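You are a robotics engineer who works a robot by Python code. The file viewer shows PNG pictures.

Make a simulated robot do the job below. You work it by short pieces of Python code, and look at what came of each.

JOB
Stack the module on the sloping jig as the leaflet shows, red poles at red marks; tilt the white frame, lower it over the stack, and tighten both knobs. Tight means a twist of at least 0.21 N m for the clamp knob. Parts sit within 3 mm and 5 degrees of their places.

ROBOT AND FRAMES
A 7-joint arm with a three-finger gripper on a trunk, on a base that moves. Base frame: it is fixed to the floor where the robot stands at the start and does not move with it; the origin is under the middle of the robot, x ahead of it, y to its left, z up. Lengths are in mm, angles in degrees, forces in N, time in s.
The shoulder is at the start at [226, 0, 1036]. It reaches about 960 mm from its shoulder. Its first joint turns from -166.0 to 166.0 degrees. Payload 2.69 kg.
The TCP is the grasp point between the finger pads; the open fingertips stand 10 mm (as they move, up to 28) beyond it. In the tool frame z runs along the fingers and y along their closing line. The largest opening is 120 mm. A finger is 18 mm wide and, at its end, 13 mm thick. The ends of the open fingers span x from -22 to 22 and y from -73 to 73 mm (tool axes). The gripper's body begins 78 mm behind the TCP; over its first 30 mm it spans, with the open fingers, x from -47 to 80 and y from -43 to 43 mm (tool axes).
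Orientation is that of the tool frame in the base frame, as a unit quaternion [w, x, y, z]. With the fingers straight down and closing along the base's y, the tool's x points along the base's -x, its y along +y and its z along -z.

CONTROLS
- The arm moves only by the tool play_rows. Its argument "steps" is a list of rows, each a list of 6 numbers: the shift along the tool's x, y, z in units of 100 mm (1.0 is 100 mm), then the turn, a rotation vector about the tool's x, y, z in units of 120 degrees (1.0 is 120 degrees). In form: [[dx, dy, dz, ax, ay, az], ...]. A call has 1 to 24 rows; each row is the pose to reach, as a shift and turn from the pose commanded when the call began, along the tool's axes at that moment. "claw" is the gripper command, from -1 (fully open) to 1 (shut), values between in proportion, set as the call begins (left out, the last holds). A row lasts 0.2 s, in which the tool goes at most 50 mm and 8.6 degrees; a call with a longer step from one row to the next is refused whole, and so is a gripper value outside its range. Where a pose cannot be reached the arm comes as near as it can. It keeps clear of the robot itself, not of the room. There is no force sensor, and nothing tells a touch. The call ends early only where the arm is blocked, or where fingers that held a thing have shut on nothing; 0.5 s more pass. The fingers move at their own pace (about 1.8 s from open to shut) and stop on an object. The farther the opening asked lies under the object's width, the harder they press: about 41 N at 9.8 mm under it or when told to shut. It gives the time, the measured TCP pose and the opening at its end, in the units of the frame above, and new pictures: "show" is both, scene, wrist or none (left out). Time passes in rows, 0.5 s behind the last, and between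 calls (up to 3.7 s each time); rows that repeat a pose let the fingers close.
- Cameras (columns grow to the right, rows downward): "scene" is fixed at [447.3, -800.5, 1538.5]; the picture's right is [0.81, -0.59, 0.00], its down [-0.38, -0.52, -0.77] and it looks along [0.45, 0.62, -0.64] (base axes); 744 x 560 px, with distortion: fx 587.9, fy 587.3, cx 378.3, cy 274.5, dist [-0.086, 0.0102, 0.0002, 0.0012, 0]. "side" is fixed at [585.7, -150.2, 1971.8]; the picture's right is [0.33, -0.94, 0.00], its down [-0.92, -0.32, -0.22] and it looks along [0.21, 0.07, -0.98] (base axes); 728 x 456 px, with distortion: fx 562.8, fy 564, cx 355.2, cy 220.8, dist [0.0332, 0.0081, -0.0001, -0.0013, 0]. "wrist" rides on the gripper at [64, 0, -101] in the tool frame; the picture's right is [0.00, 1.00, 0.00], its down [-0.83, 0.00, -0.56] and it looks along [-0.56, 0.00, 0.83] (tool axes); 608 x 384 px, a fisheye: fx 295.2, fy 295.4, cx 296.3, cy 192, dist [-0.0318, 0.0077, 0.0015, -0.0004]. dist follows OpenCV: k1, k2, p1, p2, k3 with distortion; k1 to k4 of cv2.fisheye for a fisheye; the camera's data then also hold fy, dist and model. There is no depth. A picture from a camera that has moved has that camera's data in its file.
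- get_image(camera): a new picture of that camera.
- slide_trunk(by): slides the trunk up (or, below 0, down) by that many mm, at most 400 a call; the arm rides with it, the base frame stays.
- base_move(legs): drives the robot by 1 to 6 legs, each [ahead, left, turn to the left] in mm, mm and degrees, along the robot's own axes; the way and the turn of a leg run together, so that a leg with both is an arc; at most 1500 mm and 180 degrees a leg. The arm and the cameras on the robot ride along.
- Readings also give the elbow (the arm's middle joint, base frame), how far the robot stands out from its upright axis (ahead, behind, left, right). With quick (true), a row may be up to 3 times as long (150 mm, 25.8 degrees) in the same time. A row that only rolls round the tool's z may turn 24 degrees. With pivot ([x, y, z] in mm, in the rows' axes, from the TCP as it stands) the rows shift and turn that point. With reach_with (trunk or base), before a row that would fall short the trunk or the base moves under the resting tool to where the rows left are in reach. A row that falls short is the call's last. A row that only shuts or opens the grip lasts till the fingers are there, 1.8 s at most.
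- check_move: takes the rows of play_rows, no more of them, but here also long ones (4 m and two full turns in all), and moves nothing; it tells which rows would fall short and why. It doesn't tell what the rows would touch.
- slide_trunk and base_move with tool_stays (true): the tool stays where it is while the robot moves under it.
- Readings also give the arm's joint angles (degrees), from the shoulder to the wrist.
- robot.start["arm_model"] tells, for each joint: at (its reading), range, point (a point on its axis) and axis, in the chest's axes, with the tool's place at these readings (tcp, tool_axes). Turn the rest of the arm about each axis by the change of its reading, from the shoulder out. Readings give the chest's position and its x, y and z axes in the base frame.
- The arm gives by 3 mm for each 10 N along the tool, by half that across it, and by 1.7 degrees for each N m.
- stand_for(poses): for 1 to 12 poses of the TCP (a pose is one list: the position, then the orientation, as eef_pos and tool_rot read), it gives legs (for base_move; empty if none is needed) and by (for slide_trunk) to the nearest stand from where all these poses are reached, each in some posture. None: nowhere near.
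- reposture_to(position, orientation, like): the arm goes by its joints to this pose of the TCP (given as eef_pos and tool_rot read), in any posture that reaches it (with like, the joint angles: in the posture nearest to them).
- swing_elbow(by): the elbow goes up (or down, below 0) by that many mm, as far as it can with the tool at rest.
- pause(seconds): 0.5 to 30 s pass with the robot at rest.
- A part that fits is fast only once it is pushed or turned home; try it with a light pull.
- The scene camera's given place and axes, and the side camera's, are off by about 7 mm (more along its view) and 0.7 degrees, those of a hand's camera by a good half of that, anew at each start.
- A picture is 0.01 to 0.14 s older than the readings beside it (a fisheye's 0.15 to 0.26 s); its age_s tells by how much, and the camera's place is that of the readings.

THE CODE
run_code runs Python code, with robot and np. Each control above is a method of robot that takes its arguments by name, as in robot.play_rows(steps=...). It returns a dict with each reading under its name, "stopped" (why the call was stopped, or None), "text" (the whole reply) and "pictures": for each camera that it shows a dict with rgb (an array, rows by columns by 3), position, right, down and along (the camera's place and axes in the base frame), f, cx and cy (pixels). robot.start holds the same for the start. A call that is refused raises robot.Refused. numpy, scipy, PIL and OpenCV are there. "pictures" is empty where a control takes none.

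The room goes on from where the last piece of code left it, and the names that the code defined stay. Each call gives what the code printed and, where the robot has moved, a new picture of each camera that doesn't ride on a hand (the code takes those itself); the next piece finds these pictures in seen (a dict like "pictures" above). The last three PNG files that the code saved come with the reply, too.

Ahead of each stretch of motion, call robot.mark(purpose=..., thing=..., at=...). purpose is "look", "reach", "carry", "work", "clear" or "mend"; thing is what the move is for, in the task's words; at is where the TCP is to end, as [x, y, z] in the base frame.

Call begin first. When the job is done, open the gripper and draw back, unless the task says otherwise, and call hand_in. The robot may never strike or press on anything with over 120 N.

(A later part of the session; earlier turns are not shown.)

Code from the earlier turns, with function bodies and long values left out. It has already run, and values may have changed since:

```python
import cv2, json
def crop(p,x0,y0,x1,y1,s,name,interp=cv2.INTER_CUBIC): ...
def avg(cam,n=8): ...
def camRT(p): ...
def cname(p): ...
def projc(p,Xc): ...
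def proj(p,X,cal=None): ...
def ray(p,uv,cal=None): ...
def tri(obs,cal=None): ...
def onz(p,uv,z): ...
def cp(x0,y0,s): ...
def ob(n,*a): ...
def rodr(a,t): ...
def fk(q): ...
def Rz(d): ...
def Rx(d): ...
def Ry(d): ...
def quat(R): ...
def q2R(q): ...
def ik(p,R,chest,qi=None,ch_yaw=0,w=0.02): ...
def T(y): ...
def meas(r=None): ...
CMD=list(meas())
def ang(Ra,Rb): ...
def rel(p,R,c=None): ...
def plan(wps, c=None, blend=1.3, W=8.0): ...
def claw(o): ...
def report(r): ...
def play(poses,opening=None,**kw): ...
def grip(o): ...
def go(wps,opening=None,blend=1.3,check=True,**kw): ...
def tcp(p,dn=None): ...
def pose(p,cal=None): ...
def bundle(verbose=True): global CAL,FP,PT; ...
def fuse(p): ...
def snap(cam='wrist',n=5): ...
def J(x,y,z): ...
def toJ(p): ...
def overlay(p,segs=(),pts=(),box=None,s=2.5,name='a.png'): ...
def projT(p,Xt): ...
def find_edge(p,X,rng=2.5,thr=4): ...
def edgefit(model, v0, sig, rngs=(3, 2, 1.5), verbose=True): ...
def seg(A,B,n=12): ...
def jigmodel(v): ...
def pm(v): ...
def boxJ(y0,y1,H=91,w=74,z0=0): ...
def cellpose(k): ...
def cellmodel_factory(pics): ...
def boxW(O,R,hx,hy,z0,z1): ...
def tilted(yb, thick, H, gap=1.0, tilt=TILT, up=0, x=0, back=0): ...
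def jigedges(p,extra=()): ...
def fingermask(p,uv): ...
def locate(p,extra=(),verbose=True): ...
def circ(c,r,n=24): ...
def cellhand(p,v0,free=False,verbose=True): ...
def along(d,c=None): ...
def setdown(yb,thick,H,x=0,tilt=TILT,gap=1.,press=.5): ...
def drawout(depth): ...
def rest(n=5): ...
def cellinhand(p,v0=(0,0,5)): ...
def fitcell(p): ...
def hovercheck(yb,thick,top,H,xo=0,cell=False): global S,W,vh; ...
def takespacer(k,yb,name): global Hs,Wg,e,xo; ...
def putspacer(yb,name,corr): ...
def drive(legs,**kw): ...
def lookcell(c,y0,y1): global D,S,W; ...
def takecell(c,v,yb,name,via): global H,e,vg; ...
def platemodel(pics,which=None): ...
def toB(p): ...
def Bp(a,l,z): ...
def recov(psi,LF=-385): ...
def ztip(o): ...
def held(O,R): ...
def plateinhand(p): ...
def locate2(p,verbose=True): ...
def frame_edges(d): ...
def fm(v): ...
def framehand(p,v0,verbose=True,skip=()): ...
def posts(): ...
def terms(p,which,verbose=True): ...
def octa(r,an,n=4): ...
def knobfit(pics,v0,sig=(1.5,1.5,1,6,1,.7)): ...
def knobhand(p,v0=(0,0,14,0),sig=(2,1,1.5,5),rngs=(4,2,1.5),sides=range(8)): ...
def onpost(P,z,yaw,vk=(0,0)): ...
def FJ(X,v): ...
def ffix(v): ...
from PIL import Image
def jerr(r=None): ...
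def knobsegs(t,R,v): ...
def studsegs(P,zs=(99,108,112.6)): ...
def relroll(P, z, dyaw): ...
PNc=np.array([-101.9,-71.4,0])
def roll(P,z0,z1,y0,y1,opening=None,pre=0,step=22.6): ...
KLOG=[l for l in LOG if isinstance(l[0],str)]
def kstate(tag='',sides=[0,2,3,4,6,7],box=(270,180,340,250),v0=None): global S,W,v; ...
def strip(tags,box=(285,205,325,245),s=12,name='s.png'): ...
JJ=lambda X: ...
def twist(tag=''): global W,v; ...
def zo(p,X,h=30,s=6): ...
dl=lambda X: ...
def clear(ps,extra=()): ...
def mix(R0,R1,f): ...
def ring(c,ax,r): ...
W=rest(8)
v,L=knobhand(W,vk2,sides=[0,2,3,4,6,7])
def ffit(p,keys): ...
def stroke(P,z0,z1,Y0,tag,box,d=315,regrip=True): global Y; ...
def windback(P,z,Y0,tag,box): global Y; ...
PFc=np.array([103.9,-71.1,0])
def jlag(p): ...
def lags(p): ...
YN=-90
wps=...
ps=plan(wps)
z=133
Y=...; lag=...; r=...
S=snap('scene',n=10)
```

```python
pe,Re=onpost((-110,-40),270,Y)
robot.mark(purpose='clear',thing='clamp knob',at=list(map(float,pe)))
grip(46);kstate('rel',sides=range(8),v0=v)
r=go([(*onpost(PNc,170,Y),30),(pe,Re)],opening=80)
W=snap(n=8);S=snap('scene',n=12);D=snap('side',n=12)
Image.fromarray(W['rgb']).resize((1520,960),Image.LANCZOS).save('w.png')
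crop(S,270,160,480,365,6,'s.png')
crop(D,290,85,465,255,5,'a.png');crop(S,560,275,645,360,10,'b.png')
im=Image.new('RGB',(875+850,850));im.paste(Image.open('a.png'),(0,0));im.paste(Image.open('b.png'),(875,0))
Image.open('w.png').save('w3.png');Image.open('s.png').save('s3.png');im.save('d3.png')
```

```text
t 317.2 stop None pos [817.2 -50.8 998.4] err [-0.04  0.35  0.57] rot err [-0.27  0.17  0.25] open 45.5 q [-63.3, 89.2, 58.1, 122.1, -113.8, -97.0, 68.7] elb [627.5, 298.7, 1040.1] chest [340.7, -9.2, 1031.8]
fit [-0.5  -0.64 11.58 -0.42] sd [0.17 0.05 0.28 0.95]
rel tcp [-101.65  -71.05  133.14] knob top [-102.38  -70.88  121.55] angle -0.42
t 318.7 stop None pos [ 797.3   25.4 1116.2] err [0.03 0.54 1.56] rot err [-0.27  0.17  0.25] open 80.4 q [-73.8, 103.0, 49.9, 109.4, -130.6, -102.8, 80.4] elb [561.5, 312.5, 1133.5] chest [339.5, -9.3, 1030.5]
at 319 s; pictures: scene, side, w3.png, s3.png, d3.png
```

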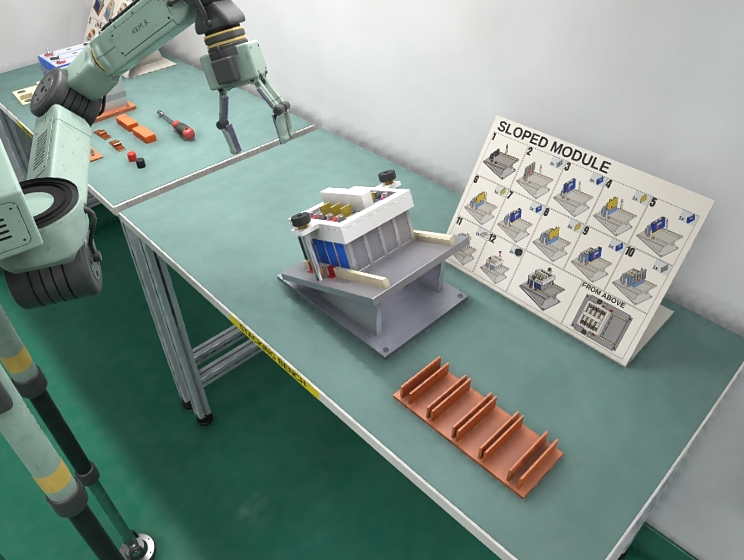

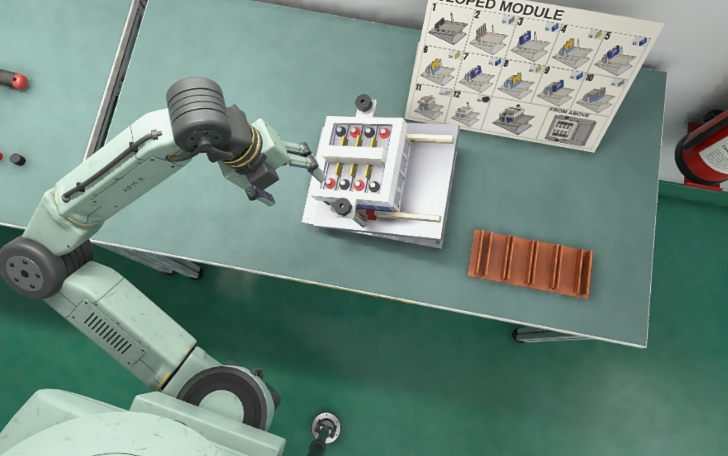

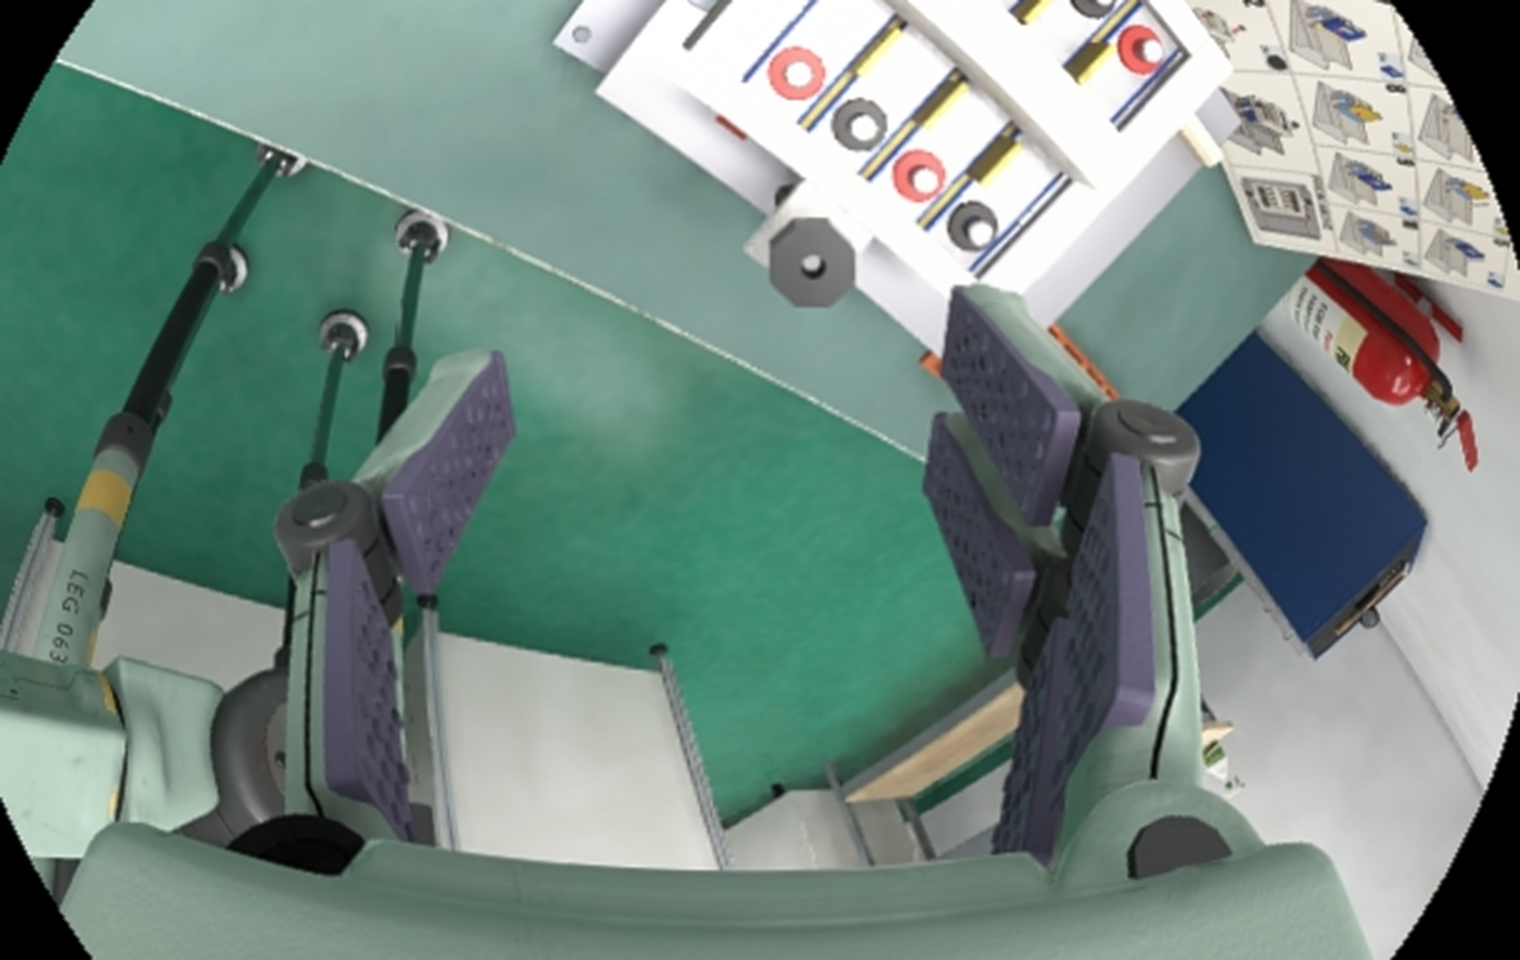

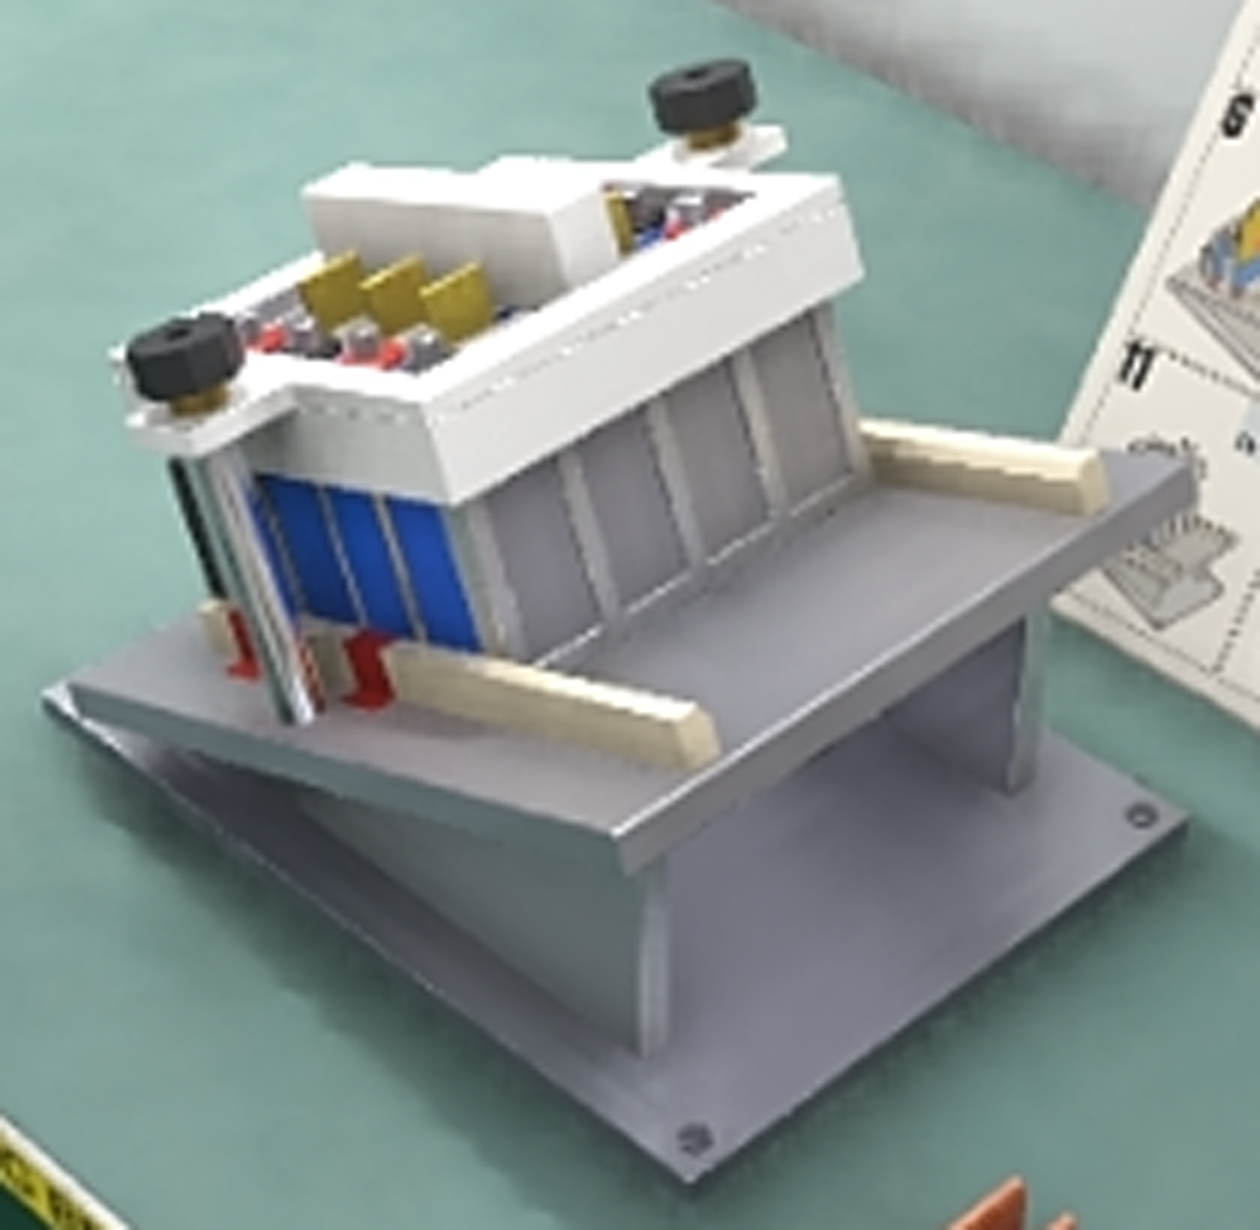

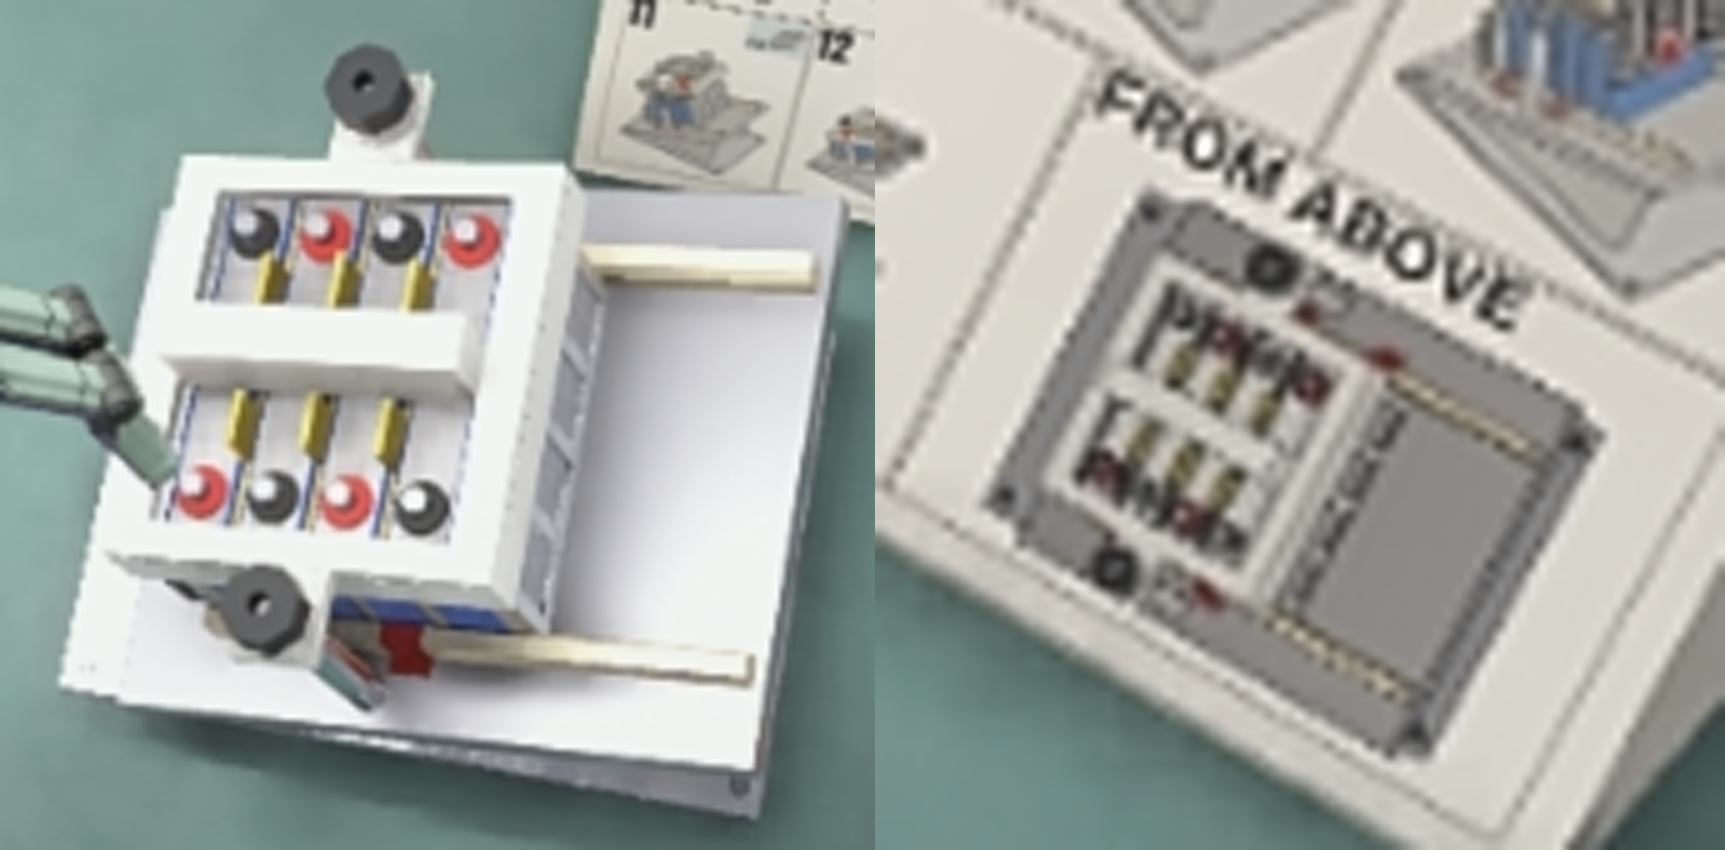

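```python
KLOG.append(('end',W,S,v))
def shift(a,b,box):
    x0,y0,x1,y1=box;A=cv2.cvtColor(np.ascontiguousarray(a['rgb']),cv2.COLOR_RGB2GRAY).astype(np.float32);B=cv2.cvtColor(np.ascontiguousarray(b['rgb']),cv2.COLOR_RGB2GRAY).astype(np.float32)
    M=np.array([[1,0,x0],[0,1,y0]],np.float32);cc,M=cv2.findTransformECC(A[y0:y1,x0:x1].copy(),B,M,cv2.MOTION_TRANSLATION,(3,100,1e-6),None,1)
    return round(cc,3),(M[:,2]-[x0,y0]).round(2)
GS={l[0]:l[2] for l in KLOG}
for n,b in dict(frame=(335,186,418,246),endplate=(352,238,410,268),cells=(318,242,348,266),poles=(318,203,352,222)).items(): print(n,shift(GS['open0'],S,b))
print('far knob',shift(GS['no6'],S,(376,167,399,186)))
for nm,P in (('near',PNc),('far',PFc)):
    best=[]
    for a0 in (0,15,30):
        m=lambda u:[('k',D,JJ(np.r_[u[0],u[1],121.2]+X)) for X in octa(16,u[2])]
        best.append(edgefit(m,np.r_[P[0],P[1],a0],[1,1,15],rngs=(1.5,1.5,1),verbose=False)[2]%45)
    print(nm,np.round(best,1))
print('expected vertex angles',(-142+1.1+.4+22.5)%45,(-156.1+1.1+5.1+22.5)%45)
strip(['open0','end'],box=(285,165,425,285),s=5,name='a.png')
Image.fromarray(np.hstack([robot.start['pictures']['scene']['rgb'],S['rgb']])).save('b.png')
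```

```text
frame (0.996, array([-0.01,  0.08]))
endplate (0.99, array([0.02, 0.06]))
cells (0.994, array([0.05, 0.07]))
poles (0.986, array([0.1 , 0.01]))
far knob (0.999, array([-0.01, -0.03]))
fit [-102.6   -71.4     2.46] sd [0.27 0.29 5.07]
fit [-102.39  -71.49   19.73] sd [0.25 0.25 4.24]
fit [-102.41  -71.42   26.36] sd [0.26 0.29 4.73]
near [ 2.5 19.7 26.4]
fit [103.29 -72.1    7.06] sd [0.25 0.22 4.1 ]
fit [103.34 -72.05   9.88] sd [0.25 0.23 4.1 ]
fit [103.27 -71.81  29.56] sd [0.25 0.28 4.38]
far [ 7.1  9.9 29.6]
expected vertex angles 17.0 7.599999999999994
at 319 s; pictures: a.png, b.png
```

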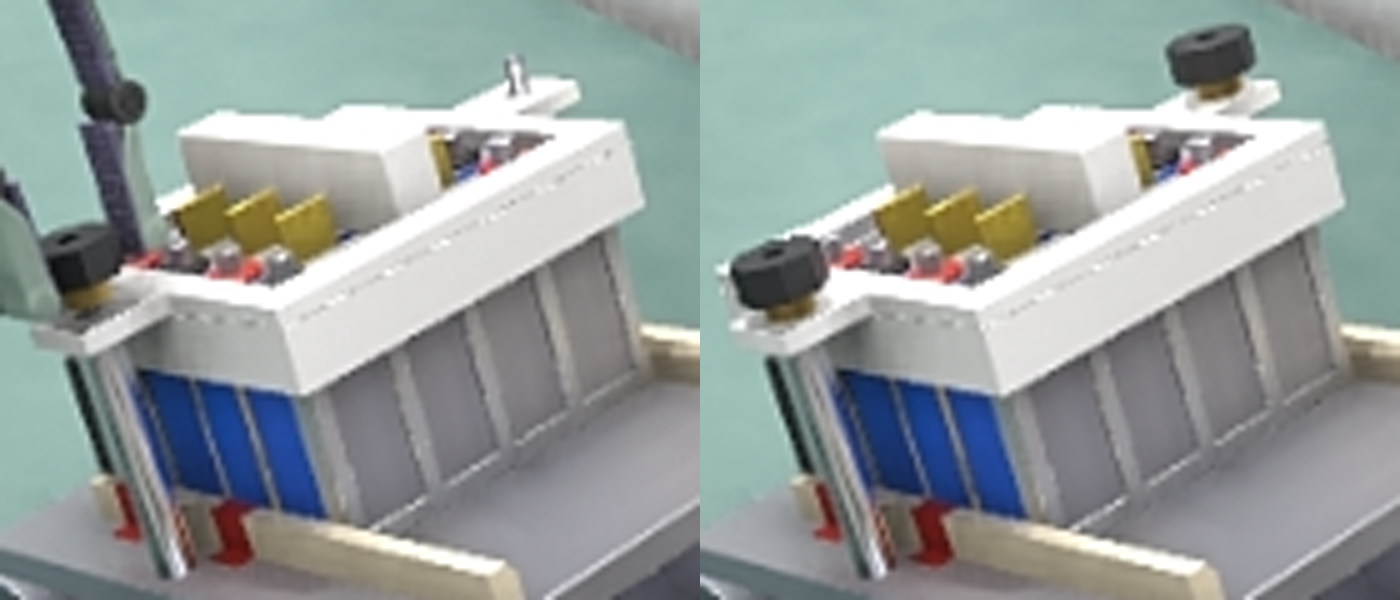

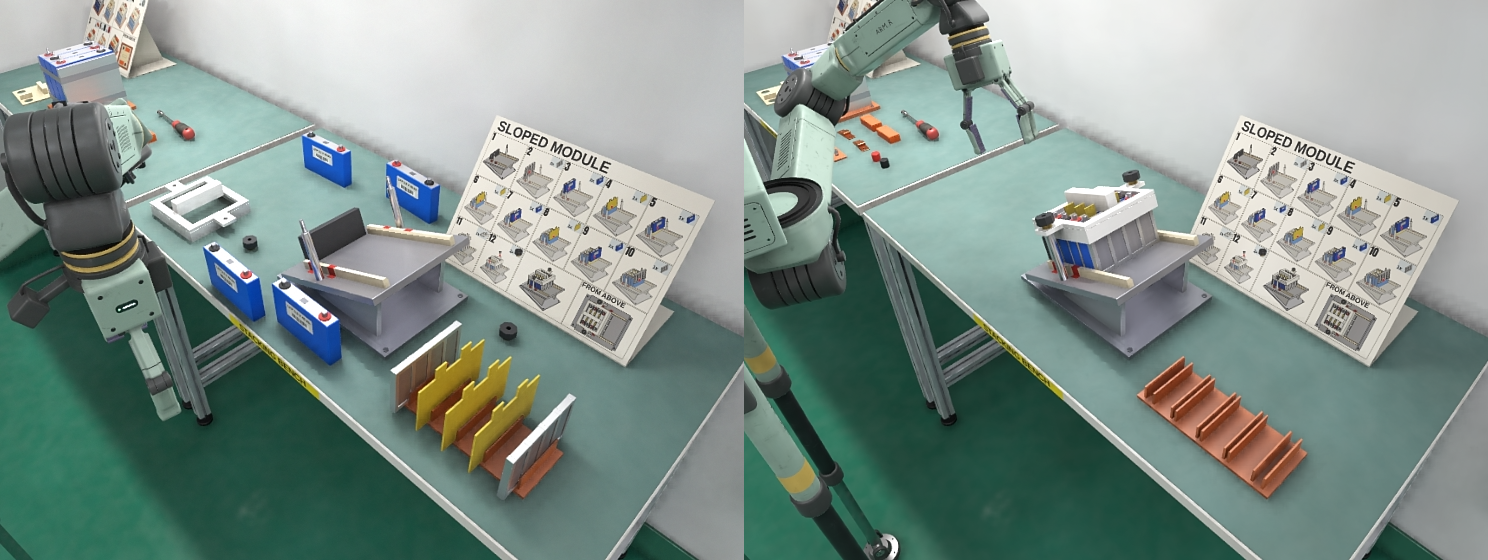

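Request:
hand_in()

```text
Handed in.
```

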